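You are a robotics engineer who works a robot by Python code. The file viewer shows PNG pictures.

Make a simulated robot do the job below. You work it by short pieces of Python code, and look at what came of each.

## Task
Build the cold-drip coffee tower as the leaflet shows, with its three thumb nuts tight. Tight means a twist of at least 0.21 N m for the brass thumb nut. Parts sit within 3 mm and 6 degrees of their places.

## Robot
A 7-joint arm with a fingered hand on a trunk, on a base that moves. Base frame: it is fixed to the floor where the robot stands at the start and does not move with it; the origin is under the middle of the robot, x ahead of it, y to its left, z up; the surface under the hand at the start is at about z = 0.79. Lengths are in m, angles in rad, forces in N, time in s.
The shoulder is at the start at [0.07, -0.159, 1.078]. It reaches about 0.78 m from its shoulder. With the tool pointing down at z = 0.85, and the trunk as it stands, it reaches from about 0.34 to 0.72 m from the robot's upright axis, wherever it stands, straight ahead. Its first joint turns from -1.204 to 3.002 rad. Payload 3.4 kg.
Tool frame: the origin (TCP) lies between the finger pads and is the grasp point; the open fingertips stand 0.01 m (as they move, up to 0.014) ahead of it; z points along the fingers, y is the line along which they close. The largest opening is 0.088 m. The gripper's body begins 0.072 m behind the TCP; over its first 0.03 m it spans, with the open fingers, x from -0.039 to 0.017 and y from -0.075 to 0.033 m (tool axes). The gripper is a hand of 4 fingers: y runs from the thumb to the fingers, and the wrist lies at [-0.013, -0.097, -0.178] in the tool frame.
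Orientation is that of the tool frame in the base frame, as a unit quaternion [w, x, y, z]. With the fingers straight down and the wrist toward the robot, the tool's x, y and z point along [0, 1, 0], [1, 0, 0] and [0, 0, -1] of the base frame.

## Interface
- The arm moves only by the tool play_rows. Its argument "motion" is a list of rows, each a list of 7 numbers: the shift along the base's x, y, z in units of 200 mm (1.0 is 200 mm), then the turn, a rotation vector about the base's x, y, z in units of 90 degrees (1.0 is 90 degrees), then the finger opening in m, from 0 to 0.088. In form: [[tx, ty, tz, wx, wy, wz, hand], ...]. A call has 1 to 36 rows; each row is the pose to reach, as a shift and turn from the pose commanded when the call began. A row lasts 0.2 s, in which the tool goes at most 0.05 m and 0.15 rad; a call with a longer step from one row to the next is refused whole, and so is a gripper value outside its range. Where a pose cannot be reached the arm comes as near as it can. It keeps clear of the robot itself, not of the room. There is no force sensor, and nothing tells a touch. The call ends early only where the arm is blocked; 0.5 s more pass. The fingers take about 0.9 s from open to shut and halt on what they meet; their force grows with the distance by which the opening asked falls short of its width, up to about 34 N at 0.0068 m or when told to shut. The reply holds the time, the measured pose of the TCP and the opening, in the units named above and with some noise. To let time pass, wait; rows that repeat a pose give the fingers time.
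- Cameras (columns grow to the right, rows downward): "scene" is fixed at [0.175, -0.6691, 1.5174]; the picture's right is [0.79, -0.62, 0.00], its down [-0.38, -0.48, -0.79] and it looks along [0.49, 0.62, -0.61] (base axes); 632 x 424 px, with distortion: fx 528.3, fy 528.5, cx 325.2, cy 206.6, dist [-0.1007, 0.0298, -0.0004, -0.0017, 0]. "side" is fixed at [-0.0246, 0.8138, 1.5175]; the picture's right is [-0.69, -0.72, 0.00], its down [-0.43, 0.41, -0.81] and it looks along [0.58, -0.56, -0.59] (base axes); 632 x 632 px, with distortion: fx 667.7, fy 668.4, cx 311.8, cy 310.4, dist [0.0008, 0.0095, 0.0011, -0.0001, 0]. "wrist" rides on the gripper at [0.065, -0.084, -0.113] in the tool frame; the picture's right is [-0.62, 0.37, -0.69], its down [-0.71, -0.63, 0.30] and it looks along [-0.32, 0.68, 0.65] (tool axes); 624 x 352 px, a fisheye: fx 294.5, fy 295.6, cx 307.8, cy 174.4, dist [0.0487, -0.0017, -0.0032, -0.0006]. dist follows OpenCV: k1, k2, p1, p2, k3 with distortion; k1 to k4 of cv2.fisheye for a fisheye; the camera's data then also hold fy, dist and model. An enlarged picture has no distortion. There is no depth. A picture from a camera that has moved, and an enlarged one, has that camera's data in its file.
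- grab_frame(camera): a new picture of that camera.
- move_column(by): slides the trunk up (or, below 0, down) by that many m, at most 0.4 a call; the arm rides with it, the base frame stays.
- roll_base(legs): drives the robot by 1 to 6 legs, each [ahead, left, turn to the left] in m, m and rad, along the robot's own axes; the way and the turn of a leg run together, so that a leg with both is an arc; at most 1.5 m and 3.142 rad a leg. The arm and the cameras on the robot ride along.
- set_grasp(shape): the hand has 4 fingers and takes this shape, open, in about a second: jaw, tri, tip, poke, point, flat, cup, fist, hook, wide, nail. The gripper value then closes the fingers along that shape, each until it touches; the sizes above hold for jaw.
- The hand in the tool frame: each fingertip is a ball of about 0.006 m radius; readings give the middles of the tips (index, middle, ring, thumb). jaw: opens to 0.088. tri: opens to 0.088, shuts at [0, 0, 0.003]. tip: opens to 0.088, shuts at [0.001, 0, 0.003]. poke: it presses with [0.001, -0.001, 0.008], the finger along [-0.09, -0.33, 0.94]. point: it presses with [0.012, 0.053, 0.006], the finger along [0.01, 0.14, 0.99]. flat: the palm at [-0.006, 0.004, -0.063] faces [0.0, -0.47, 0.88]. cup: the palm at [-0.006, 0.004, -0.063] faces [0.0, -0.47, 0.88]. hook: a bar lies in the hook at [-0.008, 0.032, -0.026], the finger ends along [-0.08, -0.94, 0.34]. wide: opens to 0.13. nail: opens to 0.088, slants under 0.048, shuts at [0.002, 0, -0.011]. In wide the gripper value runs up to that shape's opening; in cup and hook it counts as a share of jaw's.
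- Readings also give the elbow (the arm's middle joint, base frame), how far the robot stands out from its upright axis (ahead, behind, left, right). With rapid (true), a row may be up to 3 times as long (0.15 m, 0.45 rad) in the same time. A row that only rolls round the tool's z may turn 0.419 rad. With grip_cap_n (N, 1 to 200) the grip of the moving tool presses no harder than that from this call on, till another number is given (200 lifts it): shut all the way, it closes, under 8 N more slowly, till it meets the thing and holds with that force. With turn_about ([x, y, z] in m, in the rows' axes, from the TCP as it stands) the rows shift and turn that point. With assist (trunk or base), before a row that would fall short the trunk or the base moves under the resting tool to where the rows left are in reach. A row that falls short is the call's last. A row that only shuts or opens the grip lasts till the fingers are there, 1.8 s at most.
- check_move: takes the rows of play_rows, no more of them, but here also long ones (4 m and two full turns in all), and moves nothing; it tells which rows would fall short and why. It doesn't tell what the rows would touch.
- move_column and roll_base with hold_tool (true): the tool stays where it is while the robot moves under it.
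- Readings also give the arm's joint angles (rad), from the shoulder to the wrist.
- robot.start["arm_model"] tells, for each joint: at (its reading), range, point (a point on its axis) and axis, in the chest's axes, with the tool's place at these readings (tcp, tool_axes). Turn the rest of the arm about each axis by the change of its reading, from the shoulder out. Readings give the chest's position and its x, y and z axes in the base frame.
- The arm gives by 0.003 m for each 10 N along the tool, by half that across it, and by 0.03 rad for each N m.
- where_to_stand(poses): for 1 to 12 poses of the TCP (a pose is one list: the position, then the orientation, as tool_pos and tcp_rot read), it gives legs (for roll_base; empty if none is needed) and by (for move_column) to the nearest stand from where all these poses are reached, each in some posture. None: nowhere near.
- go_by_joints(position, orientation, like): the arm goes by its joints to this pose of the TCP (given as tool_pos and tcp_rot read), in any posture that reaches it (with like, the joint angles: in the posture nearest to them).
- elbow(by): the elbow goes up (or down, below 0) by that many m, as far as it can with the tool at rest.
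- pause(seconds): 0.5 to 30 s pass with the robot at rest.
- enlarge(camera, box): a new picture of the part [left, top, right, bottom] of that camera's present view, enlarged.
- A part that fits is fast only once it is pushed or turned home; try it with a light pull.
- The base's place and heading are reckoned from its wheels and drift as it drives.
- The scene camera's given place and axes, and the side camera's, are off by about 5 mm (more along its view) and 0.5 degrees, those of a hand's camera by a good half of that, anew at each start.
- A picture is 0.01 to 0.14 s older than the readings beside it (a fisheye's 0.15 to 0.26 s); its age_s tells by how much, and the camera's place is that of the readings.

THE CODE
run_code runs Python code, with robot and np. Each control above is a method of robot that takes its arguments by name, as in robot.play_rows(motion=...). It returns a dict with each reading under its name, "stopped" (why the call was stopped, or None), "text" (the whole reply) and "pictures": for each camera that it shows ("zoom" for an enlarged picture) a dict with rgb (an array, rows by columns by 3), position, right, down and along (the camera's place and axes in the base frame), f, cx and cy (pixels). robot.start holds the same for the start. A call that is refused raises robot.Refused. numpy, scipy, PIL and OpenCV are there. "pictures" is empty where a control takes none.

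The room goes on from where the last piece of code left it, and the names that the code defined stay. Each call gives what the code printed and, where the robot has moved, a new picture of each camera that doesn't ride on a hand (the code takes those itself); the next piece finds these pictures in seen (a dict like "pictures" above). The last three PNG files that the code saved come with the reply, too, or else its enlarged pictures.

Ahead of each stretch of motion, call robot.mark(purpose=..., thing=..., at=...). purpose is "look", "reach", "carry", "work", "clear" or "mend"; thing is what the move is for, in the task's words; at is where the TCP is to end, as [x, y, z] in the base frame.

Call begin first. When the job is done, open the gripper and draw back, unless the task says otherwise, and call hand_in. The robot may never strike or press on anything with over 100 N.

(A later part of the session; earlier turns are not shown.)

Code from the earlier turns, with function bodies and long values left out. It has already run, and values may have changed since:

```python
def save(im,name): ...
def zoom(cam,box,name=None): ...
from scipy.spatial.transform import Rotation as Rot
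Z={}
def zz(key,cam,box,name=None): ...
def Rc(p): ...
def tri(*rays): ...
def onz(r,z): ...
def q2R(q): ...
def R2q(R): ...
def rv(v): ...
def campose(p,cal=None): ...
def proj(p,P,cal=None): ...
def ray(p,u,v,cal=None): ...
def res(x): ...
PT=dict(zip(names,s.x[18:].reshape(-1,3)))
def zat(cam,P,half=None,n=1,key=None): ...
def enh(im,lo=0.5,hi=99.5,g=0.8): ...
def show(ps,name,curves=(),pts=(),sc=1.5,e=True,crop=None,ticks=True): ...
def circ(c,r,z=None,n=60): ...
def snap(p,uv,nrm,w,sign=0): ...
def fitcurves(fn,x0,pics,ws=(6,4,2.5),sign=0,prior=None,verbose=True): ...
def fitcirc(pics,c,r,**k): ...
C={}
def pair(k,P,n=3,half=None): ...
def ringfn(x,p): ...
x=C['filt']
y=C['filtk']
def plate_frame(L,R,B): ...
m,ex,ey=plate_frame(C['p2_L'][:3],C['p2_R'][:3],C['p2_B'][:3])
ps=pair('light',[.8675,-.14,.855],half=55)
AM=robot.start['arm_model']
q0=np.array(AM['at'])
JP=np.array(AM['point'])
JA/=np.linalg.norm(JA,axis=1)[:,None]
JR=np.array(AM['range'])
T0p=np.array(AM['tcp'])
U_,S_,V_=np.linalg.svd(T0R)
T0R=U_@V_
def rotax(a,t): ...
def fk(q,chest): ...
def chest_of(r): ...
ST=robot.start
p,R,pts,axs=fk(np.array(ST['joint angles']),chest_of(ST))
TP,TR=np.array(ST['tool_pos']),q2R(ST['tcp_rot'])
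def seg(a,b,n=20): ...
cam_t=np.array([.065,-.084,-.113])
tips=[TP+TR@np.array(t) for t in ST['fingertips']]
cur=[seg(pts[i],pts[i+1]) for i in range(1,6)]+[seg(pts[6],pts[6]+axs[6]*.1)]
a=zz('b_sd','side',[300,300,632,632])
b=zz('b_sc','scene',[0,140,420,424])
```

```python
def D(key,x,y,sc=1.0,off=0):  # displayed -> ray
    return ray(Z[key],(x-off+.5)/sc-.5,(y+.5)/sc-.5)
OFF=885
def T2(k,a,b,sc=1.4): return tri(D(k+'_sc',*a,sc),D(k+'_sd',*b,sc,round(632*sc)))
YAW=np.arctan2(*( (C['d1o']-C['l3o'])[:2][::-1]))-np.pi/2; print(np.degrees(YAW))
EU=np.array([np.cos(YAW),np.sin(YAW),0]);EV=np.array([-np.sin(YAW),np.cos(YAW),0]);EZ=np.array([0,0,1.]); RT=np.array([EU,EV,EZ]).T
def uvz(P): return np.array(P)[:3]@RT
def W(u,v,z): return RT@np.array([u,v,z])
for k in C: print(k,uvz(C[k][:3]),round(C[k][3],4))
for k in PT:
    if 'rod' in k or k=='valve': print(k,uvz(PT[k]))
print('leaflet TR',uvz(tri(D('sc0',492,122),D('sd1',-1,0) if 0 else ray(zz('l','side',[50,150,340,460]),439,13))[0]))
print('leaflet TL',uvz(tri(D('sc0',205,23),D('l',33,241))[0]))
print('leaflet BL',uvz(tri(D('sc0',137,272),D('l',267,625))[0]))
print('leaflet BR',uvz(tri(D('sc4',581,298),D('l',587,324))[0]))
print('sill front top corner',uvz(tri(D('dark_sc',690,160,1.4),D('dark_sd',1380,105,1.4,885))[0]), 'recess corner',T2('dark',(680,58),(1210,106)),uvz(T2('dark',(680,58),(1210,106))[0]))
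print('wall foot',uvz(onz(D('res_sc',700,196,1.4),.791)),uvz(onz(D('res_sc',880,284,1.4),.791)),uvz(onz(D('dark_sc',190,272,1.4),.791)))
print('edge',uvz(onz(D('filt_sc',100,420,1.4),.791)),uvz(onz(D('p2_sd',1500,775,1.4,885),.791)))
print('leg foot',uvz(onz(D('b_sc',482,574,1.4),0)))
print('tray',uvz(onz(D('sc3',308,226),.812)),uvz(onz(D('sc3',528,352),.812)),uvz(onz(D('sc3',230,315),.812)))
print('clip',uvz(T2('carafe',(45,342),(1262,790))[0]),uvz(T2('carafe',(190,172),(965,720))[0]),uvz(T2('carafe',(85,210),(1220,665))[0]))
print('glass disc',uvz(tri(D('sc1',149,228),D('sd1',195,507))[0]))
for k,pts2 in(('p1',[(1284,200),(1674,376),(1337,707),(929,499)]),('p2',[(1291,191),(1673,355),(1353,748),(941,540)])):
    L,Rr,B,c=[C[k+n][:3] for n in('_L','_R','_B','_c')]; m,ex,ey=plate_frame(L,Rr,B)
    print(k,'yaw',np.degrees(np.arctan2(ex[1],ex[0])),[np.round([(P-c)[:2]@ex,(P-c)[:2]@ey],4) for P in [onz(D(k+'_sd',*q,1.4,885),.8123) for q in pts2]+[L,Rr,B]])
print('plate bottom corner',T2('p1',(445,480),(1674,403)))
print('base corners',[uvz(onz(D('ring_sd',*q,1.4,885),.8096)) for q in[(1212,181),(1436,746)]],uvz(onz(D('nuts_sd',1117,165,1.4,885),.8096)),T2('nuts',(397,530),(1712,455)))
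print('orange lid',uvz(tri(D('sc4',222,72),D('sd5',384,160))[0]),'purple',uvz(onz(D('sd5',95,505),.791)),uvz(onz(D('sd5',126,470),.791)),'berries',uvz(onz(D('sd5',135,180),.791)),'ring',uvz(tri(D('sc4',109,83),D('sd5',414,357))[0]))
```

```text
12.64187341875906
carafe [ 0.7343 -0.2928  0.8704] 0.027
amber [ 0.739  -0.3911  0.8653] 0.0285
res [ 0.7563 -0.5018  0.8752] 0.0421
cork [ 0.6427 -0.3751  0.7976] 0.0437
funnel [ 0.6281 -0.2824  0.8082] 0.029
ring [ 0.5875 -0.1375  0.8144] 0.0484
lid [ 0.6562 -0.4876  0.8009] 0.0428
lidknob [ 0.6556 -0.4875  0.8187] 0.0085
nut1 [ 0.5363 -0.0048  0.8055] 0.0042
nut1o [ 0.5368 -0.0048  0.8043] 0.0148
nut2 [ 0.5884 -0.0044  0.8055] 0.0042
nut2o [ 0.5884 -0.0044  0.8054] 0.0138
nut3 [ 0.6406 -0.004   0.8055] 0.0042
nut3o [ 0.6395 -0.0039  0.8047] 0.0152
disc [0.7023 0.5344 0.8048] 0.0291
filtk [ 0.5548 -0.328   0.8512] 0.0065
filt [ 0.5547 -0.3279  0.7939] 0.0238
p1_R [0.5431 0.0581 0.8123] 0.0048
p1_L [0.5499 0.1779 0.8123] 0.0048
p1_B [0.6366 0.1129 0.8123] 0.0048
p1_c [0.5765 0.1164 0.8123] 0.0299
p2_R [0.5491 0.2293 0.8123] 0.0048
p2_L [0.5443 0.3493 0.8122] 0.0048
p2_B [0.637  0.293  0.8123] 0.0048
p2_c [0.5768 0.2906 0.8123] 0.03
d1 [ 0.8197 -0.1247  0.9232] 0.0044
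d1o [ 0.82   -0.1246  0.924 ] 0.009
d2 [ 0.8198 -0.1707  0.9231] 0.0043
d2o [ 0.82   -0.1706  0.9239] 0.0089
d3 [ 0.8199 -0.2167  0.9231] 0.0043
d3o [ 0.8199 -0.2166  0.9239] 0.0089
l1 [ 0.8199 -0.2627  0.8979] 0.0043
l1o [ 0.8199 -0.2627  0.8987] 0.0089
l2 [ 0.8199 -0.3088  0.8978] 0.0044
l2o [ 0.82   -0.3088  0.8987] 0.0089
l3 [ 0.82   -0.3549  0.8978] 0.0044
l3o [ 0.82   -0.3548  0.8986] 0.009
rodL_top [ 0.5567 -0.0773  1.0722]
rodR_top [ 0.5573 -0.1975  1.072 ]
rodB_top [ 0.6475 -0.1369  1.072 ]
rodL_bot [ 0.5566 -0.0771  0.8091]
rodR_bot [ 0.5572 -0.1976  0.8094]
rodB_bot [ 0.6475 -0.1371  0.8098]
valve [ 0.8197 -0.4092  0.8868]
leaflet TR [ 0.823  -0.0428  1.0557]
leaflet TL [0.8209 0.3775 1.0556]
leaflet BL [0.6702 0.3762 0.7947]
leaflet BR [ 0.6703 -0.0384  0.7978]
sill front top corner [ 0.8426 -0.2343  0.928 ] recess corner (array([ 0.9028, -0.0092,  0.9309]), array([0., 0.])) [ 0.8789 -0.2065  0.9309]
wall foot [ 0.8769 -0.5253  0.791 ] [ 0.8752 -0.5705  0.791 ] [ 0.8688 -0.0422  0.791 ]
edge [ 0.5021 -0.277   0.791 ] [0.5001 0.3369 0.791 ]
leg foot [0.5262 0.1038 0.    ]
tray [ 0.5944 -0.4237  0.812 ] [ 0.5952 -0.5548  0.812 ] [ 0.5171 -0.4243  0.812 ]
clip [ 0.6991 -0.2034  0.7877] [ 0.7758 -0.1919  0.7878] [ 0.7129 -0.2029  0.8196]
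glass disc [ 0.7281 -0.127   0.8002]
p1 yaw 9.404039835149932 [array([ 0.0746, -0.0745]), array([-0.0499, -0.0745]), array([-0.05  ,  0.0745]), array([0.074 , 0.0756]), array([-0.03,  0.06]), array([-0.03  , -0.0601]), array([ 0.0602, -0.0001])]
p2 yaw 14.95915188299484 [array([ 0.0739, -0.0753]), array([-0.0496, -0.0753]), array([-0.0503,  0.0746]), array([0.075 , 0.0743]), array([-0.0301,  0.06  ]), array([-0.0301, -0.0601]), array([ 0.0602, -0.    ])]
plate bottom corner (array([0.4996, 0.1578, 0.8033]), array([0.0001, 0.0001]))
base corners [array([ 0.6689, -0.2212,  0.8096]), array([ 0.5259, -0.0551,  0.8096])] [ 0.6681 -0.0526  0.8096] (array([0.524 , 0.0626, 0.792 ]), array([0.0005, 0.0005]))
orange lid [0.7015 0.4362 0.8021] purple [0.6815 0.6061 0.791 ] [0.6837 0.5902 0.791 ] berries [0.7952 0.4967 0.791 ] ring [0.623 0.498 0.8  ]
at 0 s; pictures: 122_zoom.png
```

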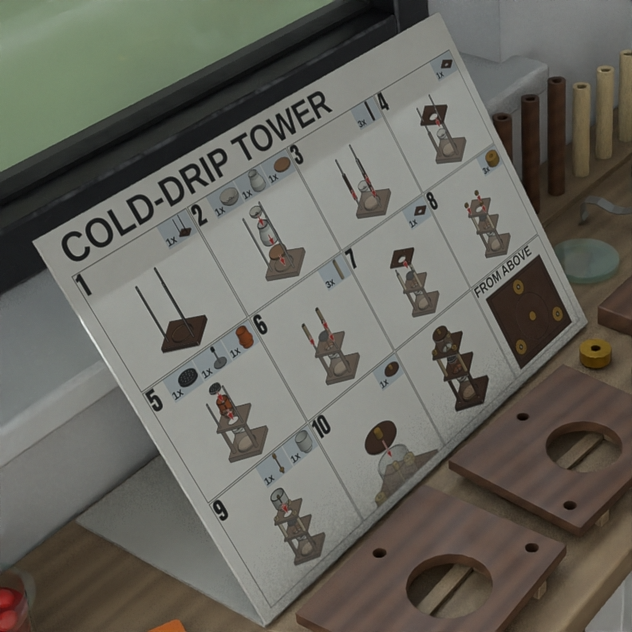

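```python
def toolR(phi,lean=0,pitch=0):
    """phi: heading of tool y from the table's depth axis (deg); lean>0: hand body leans to tool -x; pitch>0: fingers side tips up (wrist goes down)"""
    a=YAW+np.radians(phi); y=np.array([np.cos(a),np.sin(a),0]); z=np.array([0,0,-1.]); x=np.cross(y,z)
    R=np.array([x,y,z]).T
    return R@rv([0,np.radians(lean),0])@rv([-np.radians(pitch),0,0])
R=toolR(0,30); print(uvz(R@np.array([-.013,-.097,-.178])), uvz(toolR(0,0,30)@np.array([-.013,-.097,-.178])))
def rows_to(p0,R0,poses,op):
    return [list((p-p0)/0.2)+list(Rot.from_matrix(R@R0.T).as_rotvec()/(np.pi/2))+[op] for p,R in poses]
r=robot.check_move(motion=rows_to(TP,TR,[(W(.5875,-.1375,1.1),toolR(-25)),(W(.5875,-.1375,.82),toolR(-25)),(W(.82,-.17,.91),toolR(-80,40))],0.088))
print(r.keys()); print(r['text'])
poses=[(W(.5875,-.1375,.82),toolR(-25)),(W(.82,-.125,.91),toolR(-80,40)),(W(.82,-.41,.88),toolR(-20)),(W(.756,-.50,.86),toolR(-20)),(W(.54,.29,.81),toolR(0)),(W(.5875,-.1375,1.2),toolR(0))]
r=robot.where_to_stand(poses=[list(p)+list(R2q(R)) for p,R in poses]); print(r['text'])
r=robot.where_to_stand(poses=[list(p)+list(R2q(R)) for p,R in poses+[(W(.702,.534,.80),toolR(40))]]); print(r['text'])
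```

```text
[-0.097  -0.1003  0.1477] [-0.173  -0.013   0.1057]
dict_keys(['stopped', 'text', 'would fall short', 'fingertips at the last pose, as now bent (base frame)', 'pictures'])
would fall short: row 3 (row 3: the arm is stretched; short by 0.095 m and 0.436 rad; no clear posture reaches the last pose from here; it does with the base 0.2 m ahead and 0.0 to the left; with assist the robot looks for a place from which the rows are in reach)
fingertips at the last pose, as now bent (base frame): [[0.861, -0.029, 0.912], [0.852, -0.034, 0.902], [0.84, -0.039, 0.895], [0.819, 0.061, 0.909]]
legs: [[0.15, 0.0, 0.0], [0.0, 0.0, 0.524]]
by: -0.1
legs: None
by: None
at 0 s; pictures: scene, side
```

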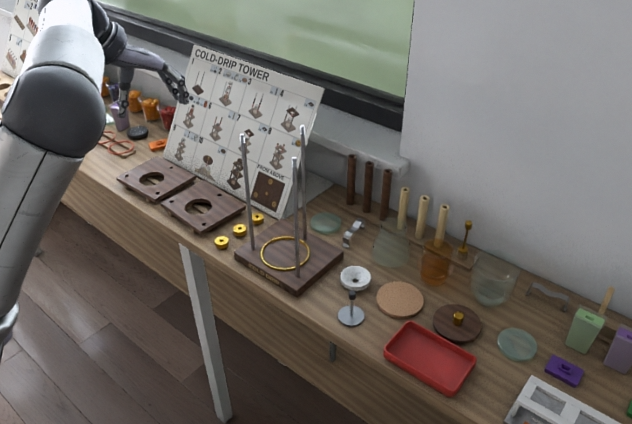

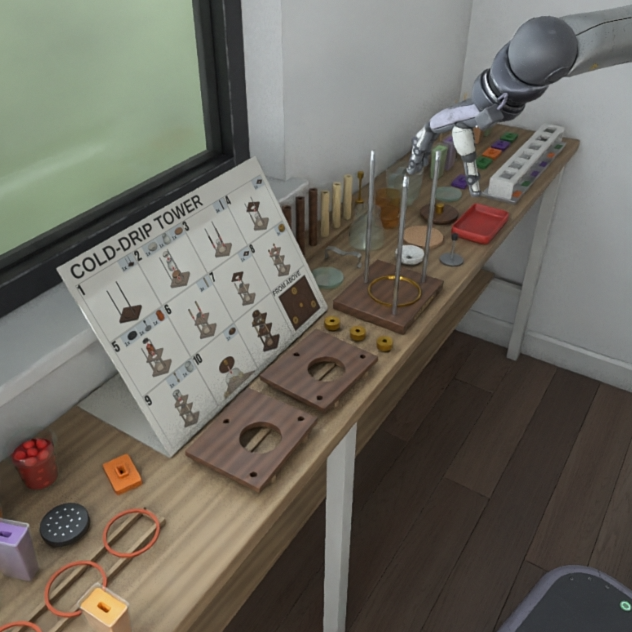

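```python
def onx(r,x,TP=TP,TR=TR):
    o,d=r; o=(o-TP)@TR; d=d@TR; return o+d*(x-o[0])/d[0]
for n,q,x in(('iPIP',(1080,565),.015),('iDIP',(1041,663),.014),('iMCP',(1180,368),.012),('tIP',(1500,791),.009),('tMCP',(1490,600),0.0),('tbase',(1450,375),0.002),('cam',(1650,290),.07),('camc1',(1595,400),.07),('camc2',(1765,300),.07),('cable',(1790,105),.055),('screw',(1555,366),.02),('back',(1380,190),-.005),('flscrew',(1588,225),.024)):
    print(n,onx(D('h_sd2',*q,1.5,948),x))
for n,q,x in(('rPIP',(667,374),-.032),('rDIP',(704,434),-.031),('mPIP',(741,386),-.017),('mDIP',(768,454),-.016),('tIP',(409,504),-.009),('tMCP',(405,398),0),('mMCP',(640,290),-.01)):
    print(n,onx(D('h_sc2',*q,1.5),x))
P,e=tri(D('h_sd2',1500,791,1.5,948),D('w0',236,488)); print((P-TP)@TR,e)
a=zz('sill_sc','scene',[340,125,445,195]); b=zz('sill_sd','side',[260,160,365,265]); show([a,b],'a.png',sc=1.4)
```

```text
iPIP [ 0.015   0.0356 -0.0319]
iDIP [ 0.014   0.0425 -0.012 ]
iMCP [ 0.012   0.0219 -0.0685]
tIP [ 0.009  -0.0462 -0.0168]
tMCP [ 0.     -0.0337 -0.0425]
tbase [ 0.002  -0.022  -0.0767]
cam [ 0.07   -0.095  -0.1267]
camc1 [ 0.07   -0.0892 -0.1097]
camc2 [ 0.07   -0.1124 -0.1298]
cable [ 0.055  -0.1026 -0.15  ]
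screw [ 0.02   -0.0514 -0.0909]
back [-0.005  -0.0002 -0.0987]
flscrew [ 0.024  -0.0559 -0.1143]
rPIP [-0.032   0.0231 -0.0469]
rDIP [-0.031   0.031  -0.0268]
mPIP [-0.017   0.0496 -0.0312]
mDIP [-0.016   0.0548 -0.0087]
tIP [-0.009  -0.0461 -0.0195]
tMCP [ 0.     -0.038  -0.0448]
mMCP [-0.01    0.0282 -0.0624]
[ 0.0096 -0.047  -0.0172] [0.0004 0.0004]
at 0 s; pictures: a.png
```

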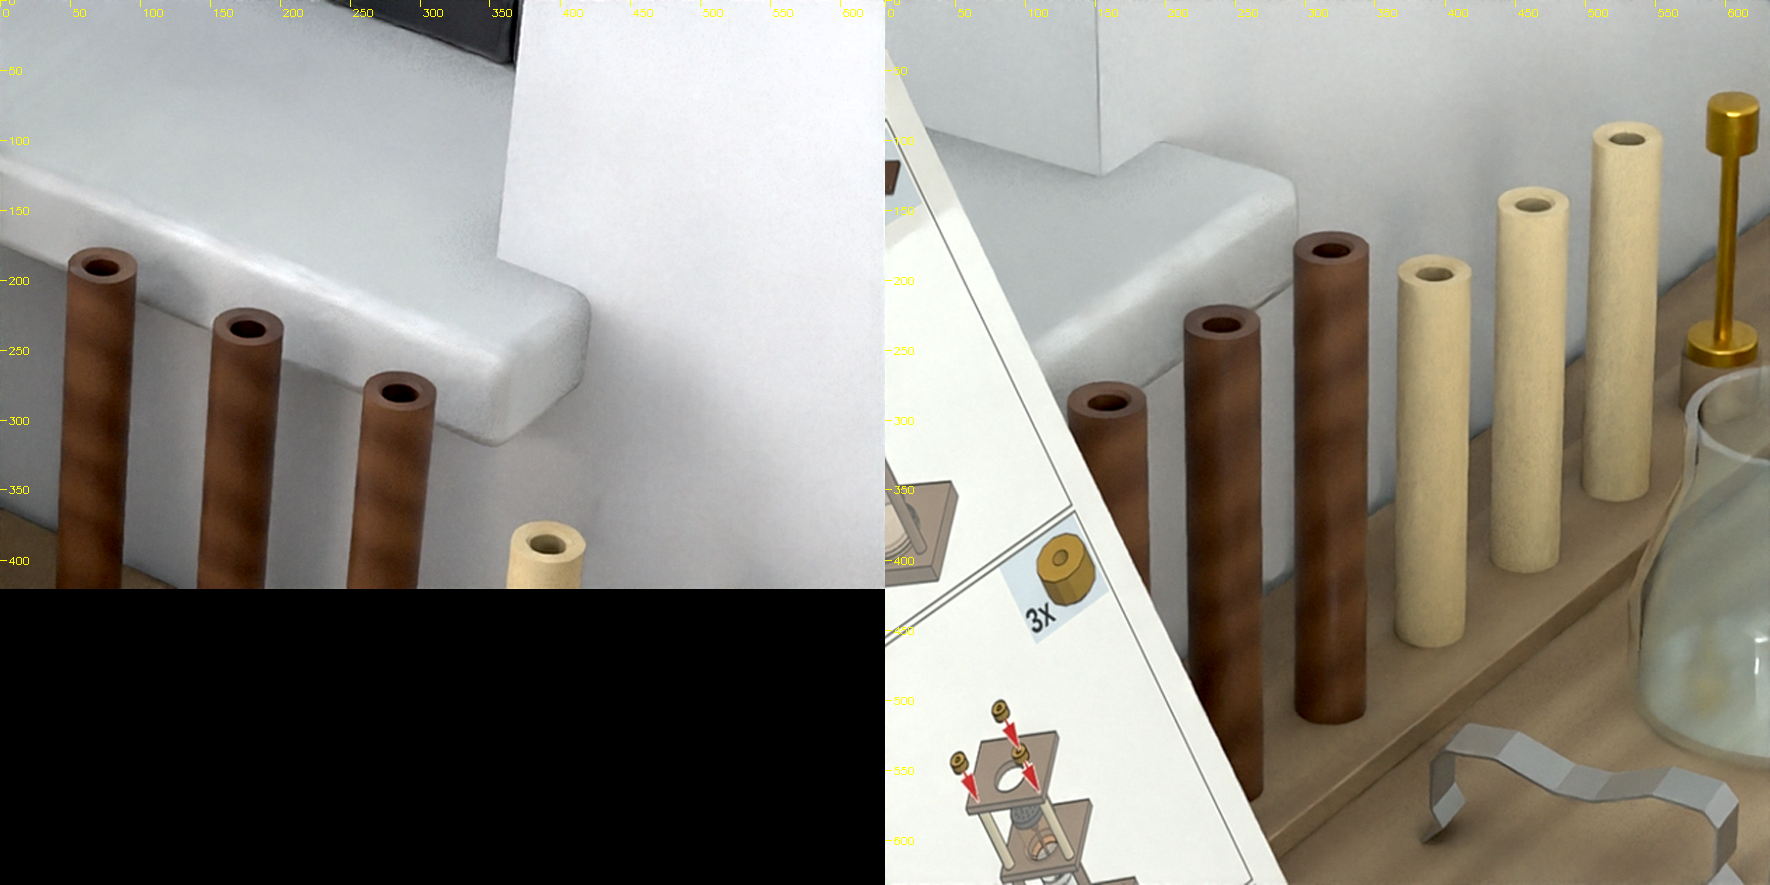

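```python
def chain(P,rs,step=0.005):
    out=[]
    for a,b,ra,rb in zip(P[:-1],P[1:],rs[:-1],rs[1:]):
        a=np.array(a,float);b=np.array(b,float);n=max(2,int(np.linalg.norm(b-a)/step)+1)
        for t in np.linspace(0,1,n): out.append([*(a+(b-a)*t),ra+(rb-ra)*t])
    return out
FAX=np.array([0,.602,.798]); WC=np.array([-.0127,-.097,-.178])
_hc={}
def hand_spheres(w):
    key=round(w,3)
    if key in _hc: return _hc[key]
    S=[];lab=[]
    h=w/2+.006; bul=.008+.004*(1-min(w,.088)/.088)
    for nm,mcp,tx,tz in(('index',(.009,.018,-.066),.005,.002),('middle',(-.009,.026,-.064),-.009,.003),('ring',(-.028,.012,-.072),-.023,0)):
        m=np.array(mcp);t=np.array([tx,h,tz])
        s=chain([m,m+(t-m)*.5+[0,bul*.7,0],m+(t-m)*.8+[0,bul*.4,0],t],[.011,.0095,.0085,.0065]);S+=s;lab+=[nm]*len(s)
    b=np.array([.002,-.024,-.075]);t=np.array([0,-h,.001])
    s=chain([b,b+(t-b)*.42+[0,-.003,0],b+(t-b)*.76+[0,-.004,0],t],[.016,.012,.009,.0065]);S+=s;lab+=['thumb']*len(s)
    for x in(-.025,-.01,.005):
        s=chain([(x,.018,-.073),(x,-.015,-.087),(x,-.05,-.098)],[.013,.015,.016],.008);S+=s;lab+=['palm']*len(s)
    for d in(.065,.08):
        for a in np.linspace(0,2*np.pi,14,endpoint=False):
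            S.append([*(WC+FAX*d+.029*(np.cos(a)*np.array([1,0,0])+np.sin(a)*np.array([0,.798,-.602]))),.011]);lab.append('flange')
    for d,r_ in((.0,.045),(.02,.045),(.04,.043)): S.append([*(WC+FAX*d),r_]);lab.append('wrist')
    S.append([.07,-.094,-.124,.021]);lab.append('cam')
    s=chain([(.065,-.094,-.124),(.03,-.08,-.135)],[.008,.008]);S+=s;lab+=['bracket']*len(s)
    _hc[key]=(np.array(S),np.array(lab)); return _hc[key]
def arm_spheres(pts):
    s=chain([pts[1],pts[3]],[.055,.055],.03); f=chain([pts[3],pts[4],pts[5]],[.056,.05,.045],.015)
    return np.array(s+f),np.array(['upper']*len(s)+['fore']*len(f))
ZT=.7915
ENV={}
def cyl(u,v,r,z0,z1): return('c',np.array([u,v]),r,z0,z1)
def box(u0,u1,v0,v1,z0,z1): return('b',np.array([u0,v0,z0]),np.array([u1,v1,z1]))
ROD={n:uvz((PT[f'rod{n}_top']+PT[f'rod{n}_bot'])/2)[:2] for n in 'LRB'}
for n in 'LRB': ENV['rod'+n]=cyl(*ROD[n],.004,.8,1.073)
ENV.update(table=box(.5,.88,-1.2,1.5,.75,ZT),wall=box(.877,1.2,-2,-.2065,0,2.5),wall2=box(.877,1.2,-2,2,0,.93),window=box(.95,1.2,-2,2,0,2.5),sill=box(.839,1.0,-.237,1.5,.90,.931),
 base=box(.525,.669,-.221,-.054,.79,.8096),leaf=('l',),tray=box(.512,.598,-.56,-.42,.79,.813),clip=box(.695,.78,-.212,-.183,.79,.822),gdisc=cyl(.728,-.127,.033,.79,.801),
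 strip=box(.80,.84,-.43,-.10,.79,.799),purple=box(.66,.72,.592,.64,.79,.89),berries=cyl(.795,.497,.04,.79,.87),olid=cyl(.7015,.436,.03,.79,.806),oring=cyl(.623,.498,.036,.79,.802),fruit=box(.76,.85,.53,.9,.79,.88),
 gdisc2=cyl(.67,-.59,.035,.79,.802),clip2=box(.78,.81,-.65,-.56,.79,.822),pops=box(.70,.80,-.9,-.66,.79,.92))
for k,r_,z1 in(('carafe',.038,.84),('amber',.034,.866),('res',.0425,.876),('cork',.044,.798),('funnel',.029,.809),('lid',.043,.802),('lidknob',.0085,.819),('filt',.024,.795),('filtk',.0065,.852),('disc',.029,.805)):
    ENV[k]=cyl(*uvz(C[k])[:2],r_,.79,z1)
ENV['carafe2']=cyl(*uvz(C['carafe'])[:2],.028,.79,.871)
for k in('d1','d2','d3','l1','l2','l3'): ENV[k]=cyl(*uvz(C[k+'o'])[:2],.009,.79,C[k+'o'][2])
ENV['valve']=cyl(.8197,-.4092,.007,.79,.888)
for k in('nut1','nut2','nut3'): ENV[k]=cyl(*uvz(C[k])[:2],.014,.79,.8055)
ENV['p1']=box(.522,.656,.038,.195,.79,.8123);ENV['p2']=box(.524,.655,.213,.369,.79,.8123)
LN=np.array([1.056-.792,0,-(.822-.67)]);LN/=np.linalg.norm(LN);LS=np.array([-LN[2],0,LN[0]])
def sdf(o,X):
    if o[0]=='c':
        a=np.linalg.norm(X[:,:2]-o[1],axis=1)-o[2]; b=np.maximum(o[3]-X[:,2],X[:,2]-o[4]); q=np.stack([a,b],1)
    elif o[0]=='b': q=np.maximum(o[1]-X,X-o[2])
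    else:
        Y=X-np.array([.67,0,.792]); Y=np.stack([Y@LN,Y[:,1],Y@LS],1); q=np.maximum(np.array([0,-.041,0])-Y,Y-np.array([.004,.378,.305]))
    return np.linalg.norm(np.maximum(q,0),axis=1)+np.minimum(q.max(1),0)
def clear(p,R,w,pts=None,skip=(),env=None,extra=None,top=1,nolab=()):
    S,lab=hand_spheres(w)
    if extra is not None: S=np.vstack([S,extra]);lab=np.r_[lab,['held']*len(extra)]
    X=S[:,:3]@R.T+p; r_=S[:,3]
    if pts is not None:
        A,l2=arm_spheres(pts); X=np.vstack([X,A[:,:3]]); r_=np.r_[r_,A[:,3]]; lab=np.r_[lab,l2]
    if len(nolab): m=~np.isin(lab,nolab); X=X[m];r_=r_[m];lab=lab[m]
    X=X@RT; out=[]
    for k,o in(env or ENV).items():
        if k in skip: continue
        d=sdf(o,X)-r_; i=d.argmin(); out.append((round(float(d[i]),4),k,str(lab[i])))
    out.sort(); return out[0] if top==1 else out[:top]
def chest_at(u,v,h,z):
    return W(u,v,z),rv([0,0,YAW+np.radians(h)])
def swivel(pts):
    s,e,w=pts[1],pts[3],pts[5]; a=(w-s)/np.linalg.norm(w-s); up=EZ-a*a[2]; up/=np.linalg.norm(up); rt=np.cross(a,up)
    return np.degrees(np.arctan2((e-s)@rt,(e-s)@up))   # 0 elbow up, 90 elbow to the right, 180 down
def ik(p,R,chest,q,sw=None,it=40,qref=None):
    q=np.array(q,float)
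    for k in range(it):
        pp,RR,pts,axs=fk(q,chest)
        e=np.r_[p-pp,0.2*Rot.from_matrix(R@RR.T).as_rotvec()]
        J=np.vstack([np.cross(axs,pp-pts).T,0.2*axs.T])
        if sw is not None:
            s,el,w=pts[1],pts[3],pts[5]; a=(w-s)/np.linalg.norm(w-s); n=np.cross(a,el-s); rad=np.linalg.norm(n); n/=rad
            Je=np.cross(axs,el-pts)@n; Je[3:]=0
            d=np.radians((sw-swivel(pts)+180)%360-180)
            e=np.r_[e,0.3*np.clip(d,-.5,.5)*rad]; J=np.vstack([J,0.3*Je])
        if np.linalg.norm(e)<2e-4: break
        dq=J.T@np.linalg.solve(J@J.T+1e-4*np.eye(len(e)),e)
        dq*=min(1,.4/(abs(dq).max()+1e-9)); q=np.clip(q+dq,JR[:,0],JR[:,1])
    pp,RR,pts,axs=fk(q,chest)
    return q,np.linalg.norm(p-pp)+0.2*np.linalg.norm(Rot.from_matrix(R@RR.T).as_rotvec()),pts
print(swivel(fk(q0,chest_of(ST))[2]))
TC=uvz(C['ring'])[:2]; print(TC,ROD)
for phi in(-35,-30,-25,-20,-15):
  for lean in(0,5):
    print(phi,lean,clear(W(*TC,.826),toolR(phi,lean),.094,top=3,skip=('base',)))
def opt(P,w,skip,phis,leans,n=8,env=None):
    res_=[(clear(P,toolR(a,l),w,skip=skip,env=env),a,l) for a in phis for l in leans]; res_.sort(key=lambda t:-t[0][0]); return res_[:n]
for k in('d1','d2','d3'):
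    print(k)
    for t in opt(W(*uvz(C[k])[:2],.912),.03,(k,'carafe','carafe2','cork','funnel'),range(-180,180,10),(30,40,50,-45,-55),n=14): print('  ',t)
```

```text
47.874635403737116
[ 0.5875 -0.1375] {'L': array([ 0.5566, -0.0772]), 'R': array([ 0.5573, -0.1976]), 'B': array([ 0.6475, -0.137 ])}
-35 0 [(-0.0008, 'rodL', 'wrist'), (0.0154, 'rodB', 'index'), (0.0236, 'rodR', 'ring')]
-35 5 [(0.0115, 'rodL', 'flange'), (0.0175, 'rodB', 'index'), (0.0175, 'rodR', 'ring')]
-30 0 [(0.005, 'rodL', 'wrist'), (0.0119, 'rodB', 'index'), (0.0242, 'rodR', 'palm')]
-30 5 [(0.0133, 'rodB', 'index'), (0.0164, 'rodL', 'bracket'), (0.0173, 'rodR', 'palm')]
-25 0 [(0.0081, 'rodB', 'index'), (0.0107, 'rodL', 'flange'), (0.024, 'rodR', 'palm')]
-25 5 [(0.0091, 'rodB', 'index'), (0.0169, 'rodR', 'palm'), (0.0191, 'rodL', 'cam')]
-20 0 [(0.0042, 'rodB', 'index'), (0.0148, 'rodL', 'flange'), (0.0233, 'rodR', 'palm')]
-20 5 [(0.0052, 'rodB', 'index'), (0.016, 'rodR', 'palm'), (0.0212, 'rodL', 'cam')]
-15 0 [(0.0009, 'rodB', 'index'), (0.0191, 'rodL', 'flange'), (0.0219, 'rodR', 'palm')]
-15 5 [(0.0014, 'rodB', 'index'), (0.0144, 'rodR', 'palm'), (0.0242, 'table', 'middle')]
d1
   ((0.0045, 'd2', 'index'), -90, 50)
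   ((0.0041, 'leaf', 'flange'), -100, 50)
   ((0.0027, 'd2', 'thumb'), 100, -55)
   ((0.0025, 'd2', 'middle'), -80, 50)
   ((0.0023, 'd2', 'middle'), -80, 40)
   ((0.0016, 'leaf', 'cam'), -90, 40)
   ((0.0005, 'sill', 'ring'), 100, -45)
   ((-0.0003, 'd2', 'thumb'), 110, -45)
   ((-0.0004, 'sill', 'ring'), 90, -55)
   ((-0.0007, 'd2', 'thumb'), 110, -55)
   ((-0.0018, 'd2', 'thumb'), 130, -45)
   ((-0.0021, 'd2', 'middle'), -70, 50)
   ((-0.0021, 'd2', 'thumb'), 120, -45)
   ((-0.0026, 'd2', 'middle'), -70, 40)
d2
   ((0.0045, 'd3', 'index'), -90, 50)
   ((0.0041, 'd3', 'index'), -90, 40)
   ((0.0039, 'd3', 'index'), -90, 30)
   ((0.0026, 'd3', 'thumb'), 100, -55)
   ((0.0023, 'd1', 'thumb'), -100, 50)
   ((0.0022, 'd1', 'thumb'), -100, 30)
   ((0.0022, 'd3', 'middle'), -80, 40)
   ((0.002, 'd1', 'thumb'), -100, 40)
   ((0.0016, 'd1', 'thumb'), -110, 30)
   ((0.0016, 'd3', 'middle'), -80, 30)
   ((0.0004, 'd1', 'thumb'), -110, 40)
   ((0.0003, 'sill', 'ring'), 100, -45)
   ((-0.0003, 'd3', 'thumb'), 110, -45)
   ((-0.0005, 'd1', 'thumb'), -110, 50)
d3
   ((0.0047, 'sill', 'thumb'), 110, -55)
   ((0.0045, 'sill', 'ring'), 110, -45)
   ((0.0044, 'd2', 'thumb'), -90, 30)
   ((0.0037, 'sill', 'index'), -80, 30)
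   ((0.0033, 'sill', 'ring'), 100, -55)
   ((0.0023, 'd2', 'thumb'), -100, 50)
   ((0.0022, 'rodB', 'wrist'), -90, 40)
   ((0.0021, 'd2', 'thumb'), -100, 30)
   ((0.002, 'd2', 'thumb'), -100, 40)
   ((0.0017, 'sill', 'thumb'), -120, 30)
   ((0.0016, 'd2', 'thumb'), -110, 30)
   ((0.0015, 'sill', 'thumb'), 120, -45)
   ((0.0014, 'sill', 'thumb'), 120, -55)
   ((0.0004, 'd2', 'thumb'), -110, 40)
at 0 s; pictures: none, as the robot has not moved
```

```python
def U2(k): return uvz(C[k])[:2]
gone1=('carafe','carafe2','cork','funnel')
KP={
'cork_pick':(W(*U2('cork'),.802),toolR(-28,5),.098,('cork',)),
'cork_put':(W(*TC,.826),toolR(-28,5),.094,()),
'carafe_pick':(W(*U2('carafe'),.862),toolR(-25),.07,gone1),
'carafe_put':(W(*TC,.888),toolR(-15),.066,()),
'funnel_pick':(W(*U2('funnel'),.805),toolR(15),.07,gone1),
'd3_pick':(W(*U2('d3'),.913),toolR(-90,35),.028,gone1+('d3',)),
'd2_pick':(W(*U2('d2'),.913),toolR(-90,35),.028,gone1+('d3','d2')),
'd1_pick':(W(*U2('d1'),.913),toolR(-88,42),.028,gone1+('d3','d2','d1')),
'B_putL':(W(*ROD['B'],.924),toolR(-135,35),.028,gone1+('rodB',)),
'B_hovL':(W(*ROD['B'],1.195),toolR(-135,35),.028,gone1+('rodB',)),
'B_putR':(W(*ROD['B'],.924),toolR(65,35),.028,gone1+('rodB',)),
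'R_put':(W(*ROD['R'],.924),toolR(-40,35),.028,gone1+('rodR',)),
'L_put':(W(*ROD['L'],.924),toolR(-85,42),.028,gone1+('rodL',)),
'L_hov':(W(*ROD['L'],1.195),toolR(-85,42),.028,gone1+('rodL',)),
'p1_pick':(W(.5365,.118,.81),toolR(-3),.04,('p1',)),
'p1_put':(W(TC[0]-.04,TC[1],.942),toolR(0),.04,()),
'p2_pick':(W(.537,.289,.81),toolR(2),.04,('p2',)),
'amber':(W(*U2('amber'),.857),toolR(-25),.07,('amber',)),
'l1':(W(*U2('l1'),.888),toolR(-60),.03,gone1+('l1','d1','d2','d3','amber')),
'l3':(W(*U2('l3'),.888),toolR(-30),.03,gone1+('l1','l2','l3','d1','d2','d3','amber')),
'valve':(W(.8197,-.4092,.883),toolR(-30),.03,('valve','l3','res')),
'res':(W(*U2('res'),.865),toolR(-35),.10,('res','amber','l3')),
'lid':(W(*U2('lidknob'),.812),toolR(-35),.03,('lid','lidknob','res','amber','cork')),
'top':(W(*TC,1.21),toolR(-10),.03,()),
}
def scan(ch,p,R,w,skip,sws=range(0,151,15)):
    out='';q=np.array([1.5,.5,0,1.2,0,.5,0]);best=None
    for sw in sws:
        ok=False
        for seed in(q,q0,[1.2,.8,0.5,1.2,0,-.8,0]):
            qq,e,pts=ik(p,R,ch,seed,sw)
            if e<1e-3 and abs((swivel(pts)-sw+180)%360-180)<3: ok=True;break
        if not ok: out+='  - ';continue
        q=qq; A,_=arm_spheres(pts); X=A[:,:3]@RT
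        c=min((sdf(o,X)-A[:,3]).min() for k,o in ENV.items() if k not in skip or k.startswith('rod'))
        out+=f'{min(99,int(c*1000)):3d} '
    return out
for stand in[(.20,.05,0,1.08),(.20,.05,0,1.2),(.2,-.02,25,1.15)]:
    ch=chest_at(*stand); print(stand,'shoulder',uvz(ch[0]+ch[1]@JP[1]))
    for k,(p,R,w,sk) in KP.items(): print(f'{k:12s}',scan(ch,p,R,w,sk),clear(p,R,w,skip=sk))
```

```text
(0.2, 0.05, 0, 1.08) shoulder [ 0.2695 -0.1084  1.0804]
cork_pick     82  82  82  82   -   -   -   -   -   -   -  (0.0002, 'table', 'middle')
cork_put      29  29  29  29  29  29  29  29   -   -   -  (0.0061, 'base', 'middle')
carafe_pick   21  27  34  39  44  46  46  45   -   -   -  (0.0226, 'amber', 'ring')
carafe_put     -   -   -   -   -   -   -   -   -   -   -  (0.0094, 'rodB', 'index')
funnel_pick   60  74  74  74   -   -  74  74  74   -   -  (0.004, 'table', 'middle')
d3_pick      -13 -18 -22 -25 -24 -22 -21 -22 -26 -38   -  (0.0056, 'd2', 'thumb')
d2_pick       17   7  -5 -18 -32 -47 -45 -47 -47 -46   -  (0.0056, 'd1', 'thumb')
d1_pick       38  33  17  -1 -19 -30 -40 -46 -47 -24   -  (0.0071, 'sill', 'index')
B_putL        47  38  27  15   3   -   -   -   -   -   -  (0.0264, 'rodL', 'palm')
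B_hovL        99  99   -   -   -   -   -   -   -   -   -  (0.1301, 'rodR', 'ring')
B_putR        55  58  61  64  66  68  69  66  59   -   -  (0.0449, 'rodR', 'cam')
R_put          -   -   -   -   -   -   -   -   -   -   -  (0.0818, 'rodL', 'cam')
L_put          -   -   -   -   -   -   -   -   -   -   -  (0.0776, 'rodR', 'middle')
L_hov          -   -   -  99   -   -   -   -   -   -   -  (0.1371, 'rodR', 'ring')
p1_pick        -  99  99  53   2 -35 -27 -16  10   -   -  (0.009, 'table', 'middle')
p1_put         -   -   -   -   -   -   -   -   -   -   -  (0.0172, 'rodR', 'ring')
p2_pick        -   -   -   -   -  32  19  17  29  56  55  (0.009, 'table', 'middle')
amber         78  92  99  99  99  99  99  99   -   -   -  (0.0219, 'res', 'ring')
l1            22  27  32  36  31  25  23  19   7 -11   -  (-0.0001, 'l2', 'ring')
l3            66  73  80  85  88  91  92  89  81   -   -  (0.0111, 'valve', 'ring')
valve         63  76  88  97  99  99  99  99  97   -   -  (0.021, 'wall', 'index')
res           95  99  99  99  99  99  99  99   -   -   -  (0.0371, 'clip2', 'ring')
lid           99  99  99  99  99   -  99   -   -   -   -  (0.011, 'table', 'middle')
top            -   -   -   -   -   -  99  99   -   -   -  (0.1328, 'rodB', 'index')
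(0.2, 0.05, 0, 1.2) shoulder [ 0.2695 -0.1084  1.2004]
cork_pick     82  82  82  82  82  82  82  82  82   -   -  (0.0002, 'table', 'middle')
cork_put      11  25  14  13  24  29  29  29   -   -   -  (0.0061, 'base', 'middle')
carafe_pick   36  40  43  45  46  46  44  41   -   -   -  (0.0226, 'amber', 'ring')
carafe_put    30  32  32  32  32  32  32  32   -   -   -  (0.0094, 'rodB', 'index')
funnel_pick   66  74  74  74  74  74  74  74  74  74   -  (0.004, 'table', 'middle')
d3_pick       -4  -8 -11 -16 -19 -22 -23 -26 -35 -48   -  (0.0056, 'd2', 'thumb')
d2_pick       23  15   6  -5 -18 -31 -46 -45 -50 -30   -  (0.0056, 'd1', 'thumb')
d1_pick       51  40  25   9  -8 -22 -28 -47 -30  -7   -  (0.0071, 'sill', 'index')
B_putL        59  53  44  34  21   7   -   -   -   -   -  (0.0264, 'rodL', 'palm')
B_hovL        99  99  99   -   -   -   -   -   -   -   -  (0.1301, 'rodR', 'ring')
B_putR        77  79  79  78  75  71  65  58  49   -   -  (0.0449, 'rodR', 'cam')
R_put          -   -   -   -   -   -   -   -   -   -   -  (0.0818, 'rodL', 'cam')
L_put          -  94  74  54  38   -   -   -   -   -   -  (0.0776, 'rodR', 'middle')
L_hov          -   -   -   -   -   -   -   -   -   -   -  (0.1371, 'rodR', 'ring')
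p1_pick        -   -   -  78  33  -9 -18   2  34  67  99  (0.009, 'table', 'middle')
p1_put         -   -   -   -   -   -   -   -   -   -   -  (0.0172, 'rodR', 'ring')
p2_pick        -   -   -   -   -   -  43  36  46  71  99  (0.009, 'table', 'middle')
amber         95  99  99  99  99  99  99   -   -   -   -  (0.0219, 'res', 'ring')
l1            36  40  42  43  42  40  24   8  -5 -22   -  (-0.0001, 'l2', 'ring')
l3            92  96  98  98  96  93  87  79  69   -   -  (0.0111, 'valve', 'ring')
valve         90  98  99  99  99  99  98  90  79   -   -  (0.021, 'wall', 'index')
res           99  99  99  99  99  99  99  99   -   -   -  (0.0371, 'clip2', 'ring')
lid           99  99  99  99  99  99   -   -   -   -   -  (0.011, 'table', 'middle')
top            -   -   -   -   -   -  99  99   -   -   -  (0.1328, 'rodB', 'index')
(0.2, -0.02, 25, 1.15) shoulder [ 0.3299 -0.1342  1.1504]
cork_pick     82   -   -   -   -   -   -   -   -   -   -  (0.0002, 'table', 'middle')
cork_put       -   -   -   -   -   -   -   -   -   -   -  (0.0061, 'base', 'middle')
carafe_pick   43  47  50   -   -   -   -   -   -   -   -  (0.0226, 'amber', 'ring')
carafe_put     -   -   -   -   -   -   -   -   -   -   -  (0.0094, 'rodB', 'index')
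funnel_pick   72  74   -   -   -   -   -   -   -   -   -  (0.004, 'table', 'middle')
d3_pick        0  -3  -5  -7  -9  -9 -10   -   -   -   -  (0.0056, 'd2', 'thumb')
d2_pick       25  17   8  -3 -14 -24 -28 -33   -   -   -  (0.0056, 'd1', 'thumb')
d1_pick       52  39  23   4 -17 -38 -44 -42 -32   -   -  (0.0071, 'sill', 'index')
B_putL        60  55  49  41  24   -   -   -   -   -   -  (0.0264, 'rodL', 'palm')
B_hovL         -   -  99   -   -   -   -   -   -   -   -  (0.1301, 'rodR', 'ring')
B_putR        85  93  94  93   -  90  87  82  73   -   -  (0.0449, 'rodR', 'cam')
R_put          -   -   -   -   -   -   -   -   -   -   -  (0.0818, 'rodL', 'cam')
L_put          -   -   -   -   -   -   -   -   -   -   -  (0.0776, 'rodR', 'middle')
L_hov          -   -   -   -   -   -   -   -   -   -   -  (0.1371, 'rodR', 'ring')
p1_pick        -  99  99  84  39  -5 -32 -47 -25   3  50  (0.009, 'table', 'middle')
p1_put         -   -   -   -   -   -   -   -   -   -   -  (0.0172, 'rodR', 'ring')
p2_pick        -   -   -  99  77  44  21  14  16  29  59  (0.009, 'table', 'middle')
amber         99  99   -   -   -   -   -   -   -   -   -  (0.0219, 'res', 'ring')
l1            48  53  55  57  58  58  57   -   -   -   -  (-0.0001, 'l2', 'ring')
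l3            99  99  99  99   -   -   -   -   -   -   -  (0.0111, 'valve', 'ring')
valve         99  99  99  99   -   -   -   -   -   -   -  (0.021, 'wall', 'index')
res           99  99   -   -   -   -   -   -   -   -   -  (0.0371, 'clip2', 'ring')
lid           99   -   -   -   -   -   -  99  99   -   -  (0.011, 'table', 'middle')
top            -   -   -   -   -   -   -   -   -   -   -  (0.1328, 'rodB', 'index')
at 0 s; pictures: none, as the robot has not moved
```

```python
I3=(np.zeros(3),np.eye(3))
SH=JP[1].copy(); WR=JP[5].copy()
WCt=T0R.T@(WR-T0p)
q4s=np.linspace(JR[3,0],JR[3,1],400)
w4=np.array([rotax(JA[3],t-q0[3])@(WR-JP[3])+JP[3] for t in q4s]); d4=np.linalg.norm(w4-SH,axis=1)
i0=d4.argmax(); print(WCt,d4.max(),d4.min(),q4s[i0])
def sub1(a,p,q):
    p=p-a*(a@p); q=q-a*(a@q); return np.arctan2(a@np.cross(p,q),p@q)
def dec3(R,a1,a2,a3):
    p=a3;q=R@a3;c=a1@a2
    al=(c*(a2@p)-a1@q)/(c*c-1); be=(c*(a1@q)-a2@p)/(c*c-1); n=np.cross(a1,a2)
    g2=(1-al*al-be*be-2*al*be*c)/(n@n)
    if g2<0: return []
    out=[]
    for g in(np.sqrt(g2),-np.sqrt(g2)):
        z=al*a1+be*a2+g*n; t2=sub1(a2,p,z); t1=sub1(a1,z,q)
        R3=(rotax(a1,t1)@rotax(a2,t2)).T@R; v=np.cross(a3,a2); out.append(np.array([t1,t2,sub1(a3,v,R3@v)]))
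    return out
def inrange(t,sl):
    mid=JR[sl].mean(1); t=(t-mid+np.pi)%(2*np.pi)-np.pi+mid
    return t,np.minimum(t-JR[sl,0],JR[sl,1]-t).min()
def frame(a,e):
    a=a/np.linalg.norm(a); b=e-a*(a@e); b/=np.linalg.norm(b); return np.array([a,b,np.cross(a,b)]).T
def aik(p,R,ch,sw,lim=0.0):
    cp,cR=ch; Rl=cR.T@R; w=cR.T@(p-cp)+Rl@WCt; d=np.linalg.norm(w-SH)
    if d>d4[i0]-0.004 or d<d4[-1]: return []
    q4=np.interp(-d,-d4[i0:],q4s[i0:]); R4=rotax(JA[3],q4-q0[3]); w0=R4@(WR-JP[3])+JP[3]
    a=(w-SH)/d; up=EZ-a*a[2]; up/=np.linalg.norm(up); e=up*np.cos(np.radians(sw))+np.cross(a,up)*np.sin(np.radians(sw))
    Rs=frame(a,e)@frame(w0-SH,JP[3]-SH).T; Rw=(Rs@R4).T@Rl@T0R.T; out=[]
    for s_ in dec3(Rs,*JA[:3]):
        s_,m1=inrange(s_+q0[:3],slice(0,3))
        if m1<lim: continue
        for w_ in dec3(Rw,*JA[4:]):
            w_,m2=inrange(w_+q0[4:],slice(4,7))
            if m2>=lim: out.append((np.r_[s_,q4,w_],min(m1,m2,JR[3,1]-q4)))
    return out
print(aik(TP,TR,chest_of(ST),47.87))
def armclear(pts,skip,env=None):
    A,_=arm_spheres(pts); X=A[:,:3]@RT
    return min(((sdf(o,X)-A[:,3]).min(),k) for k,o in (env or ENV).items() if k in('rodL','rodR','rodB','leaf','table','wall'))
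def scan(ch,p,R,w,skip,sws=range(0,151,15)):
    out=''
    for sw in sws:
        s=[x for x in aik(p,R,ch,sw,0.05) if x[0][5]>0]
        if not s: out+='  - ';continue
        out+=f'{min(99,int(armclear(fk(s[0][0],ch)[2],skip)[0]*1000)):3d} '
    return out
for stand in[(.14,.05,0,1.2),(.14,-.1,0,1.2),(.17,0,-20,1.2)]:
    ch=chest_at(*stand); print(stand,'shoulder',uvz(ch[0]+ch[1]@JP[1]))
    for k,(p,R,w,sk) in KP.items(): print(f'{k:12s}',scan(ch,p,R,w,sk),round(np.linalg.norm(p+R@WCt-ch[0]-ch[1]@SH),3))
```

```text
[-0.0126 -0.0969 -0.1777] 0.5748821451424659 0.2313642538837159 0.19640714285714284
[(array([ 2.4639,  0.1269,  1.363 ,  1.5419, -1.317 , -1.4067,  1.3671]), np.float64(0.5031677493325732)), (array([ 2.4639,  0.1269,  1.363 ,  1.5419,  1.8246,  1.4067, -1.7744]), np.float64(0.5031677493325732))]
(0.14, 0.05, 0, 1.2) shoulder [ 0.2095 -0.1084  1.2004]
cork_pick     88  99  99  99  99  99  99   -   -   -   -  0.471
cork_put      24  29  29  29  29  29  29  29  29   -   -  0.343
carafe_pick   23  28  33  36  38  39  38  35   -   -   -  0.486
carafe_put    32  32  32  32  32  32  32  32   -   -   -  0.312
funnel_pick   63  74  74  74  74   -   -   -   -   -   -  0.447
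d3_pick      -14 -18 -23 -27 -32 -34 -35 -50 -44 -46   -  0.52
d2_pick       16   9   0  -9 -19 -29 -33 -31 -24 -18   -  0.521
d1_pick       35  30  25  15   4  -2 -12 -11 -10 -22   -  0.512
B_putL        51  44  34  22   7   -   -   -   -   -   -  0.464
B_hovL        99  99  99   -   -   -   -   -   -   -   -  0.463
B_putR        48  51   -   -   -  47  42  36  29   -   -  0.543
R_put         97  99  99  99  99  99  99  99  99   -   -  0.269
L_put          -  99  85  72  64  65   -   -   -   -   -  0.285
L_hov          -   -   -  99  99   -   -   -   -   -   -  0.268
p1_pick        -   -  99  76  40  19  27  47  73  99  99  0.382
p1_put        77  77  77  77  77  77  76   -   -   -   -  0.258
p2_pick        -   -   -   -   -   -  76  78  94  99  99  0.494
amber         78  90  98  99  99  99  99  99   -   -   -  0.531
l1             -   -   -   -   -   -   -   -   -   -   -  0.572
l3             -   -   -   -   -   -   -   -   -   -   -  0.577
valve          -   -   -   -   -   -   -   -   -   -   -  0.599
res            -   -   -   -   -   -   -   -   -   -   -  0.598
lid           99  99  99  99  99  99  99   -   -   -   -  0.534
top            -   -   -   -   -  99  99  99   -   -   -  0.338
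(0.14, -0.1, 0, 1.2) shoulder [ 0.2095 -0.2584  1.2004]
cork_pick     99  99  99  99  99  99  99  99   -   -   -  0.413
cork_put       -  29  23  11   9  16  23  29  29  29  29  0.371
carafe_pick   37  44  50  54  56  56  55  54  51   -   -  0.461
carafe_put    32  32  32  32  25  21  22  27  32  32  32  0.339
funnel_pick   72  74  74  74  74  74  74  74   -   -   -  0.399
d3_pick      -23 -23 -23 -23 -23 -22 -22 -24 -27 -35 -50  0.538
d2_pick        -  -7 -13 -20 -28 -37 -44 -42 -50 -39 -26  0.552
d1_pick        -  10  12   2  -4  -9 -21 -27 -21  -9 -12  0.554
B_putL         -   -  18  11   2   -   -   -   -   -   -  0.523
B_hovL         -   -   -   -   -   -   -   -   -   -   -  0.522
B_putR        74  81  86   -   -  91  89  85  79  69   -  0.518
R_put         93  93  95  98  99  99  99  99  99   -   -  0.247
L_put          -   -   -  73  57   -   -   -   -   -   -  0.373
L_hov          -  99  99  99   -   -   -   -   -   -   -  0.36
p1_pick        -   -   -   -   -  34  35  46  63  84  99  0.484
p1_put        77  77  77  77  75  72  69  68  69  71  75  0.276
p2_pick        -   -   -   -   -   -   -   -   -   -   -  0.617
amber         99  99  99  99  99  99  99  99  99   -   -  0.478
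l1             -   -   -   -   -   -   -   -   -   -   -  0.572
l3            97  99  99  99  99  99  99  99  99  97   -  0.541
valve         99  99  99  99  99  99  99  99  99   -   -  0.55
res           99  99  99  99  99  99  99  99  99   -   -  0.525
lid           99  99  99  99  99  99  99   -   -   -   -  0.455
top            -   -  99  99  99  99  99   -   -   -   -  0.36
(0.17, 0, -20, 1.2) shoulder [ 0.1811 -0.1726  1.2004]
cork_pick     96  99  99  99  99  99  99  99  99   -   -  0.463
cork_put       -  29  29  29  29  29  29  29  29  29  29  0.37
carafe_pick   24  31  37  41  44  46  45  43  38  32   -  0.496
carafe_put     -  32  32  32  32  32  32  32  32  32  32  0.341
funnel_pick   69  74  74  74  74  74  74   -   -   -   -  0.443
d3_pick        - -28 -30 -33 -35 -36 -36 -44 -45 -44 -48  0.55
d2_pick        -   -   - -13 -20 -26 -28 -25 -22 -18 -12  0.556
d1_pick        -   -   -   2  -1  -4  -6  -9 -15 -23 -34  0.551
B_putL         -   -   -  12   0   -   -   -   -   -   -  0.51
B_hovL         -  99  99   -   -   -   -   -   -   -   -  0.509
B_putR        44  50   -   -   -  54  51  46  40  31   -  0.554
R_put         97  99  99  99  99  99  99  99  99   -   -  0.272
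L_put          -   -   -  78  68  65   -   -   -   -   -  0.337
L_hov          -  99  99  99   -   -   -   -   -   -   -  0.322
p1_pick        -   -   -   -   -   -  42  58  78  99  99  0.438
p1_put        77  77  77  77  77  77  77  77  76  76  76  0.282
p2_pick        -   -   -   -   -   -   -   -   -   -   -  0.558
amber          -  99  99  99  99  99  99  99  99  99   -  0.528
l1             -   -   -   -   -   -   -   -   -   -   -  0.595
l3             -   -   -   -   -   -   -   -   -   -   -  0.583
valve          -   -   -   -   -   -   -   -   -   -   -  0.6
res            -   -   -   -   -   -   -   -   -   -   -  0.587
lid           99  99  99  99  99  99  99  99  99   -   -  0.517
top            -   -  99  99  99  99  99  99   -   -   -  0.363
at 0 s; pictures: none, as the robot has not moved
```

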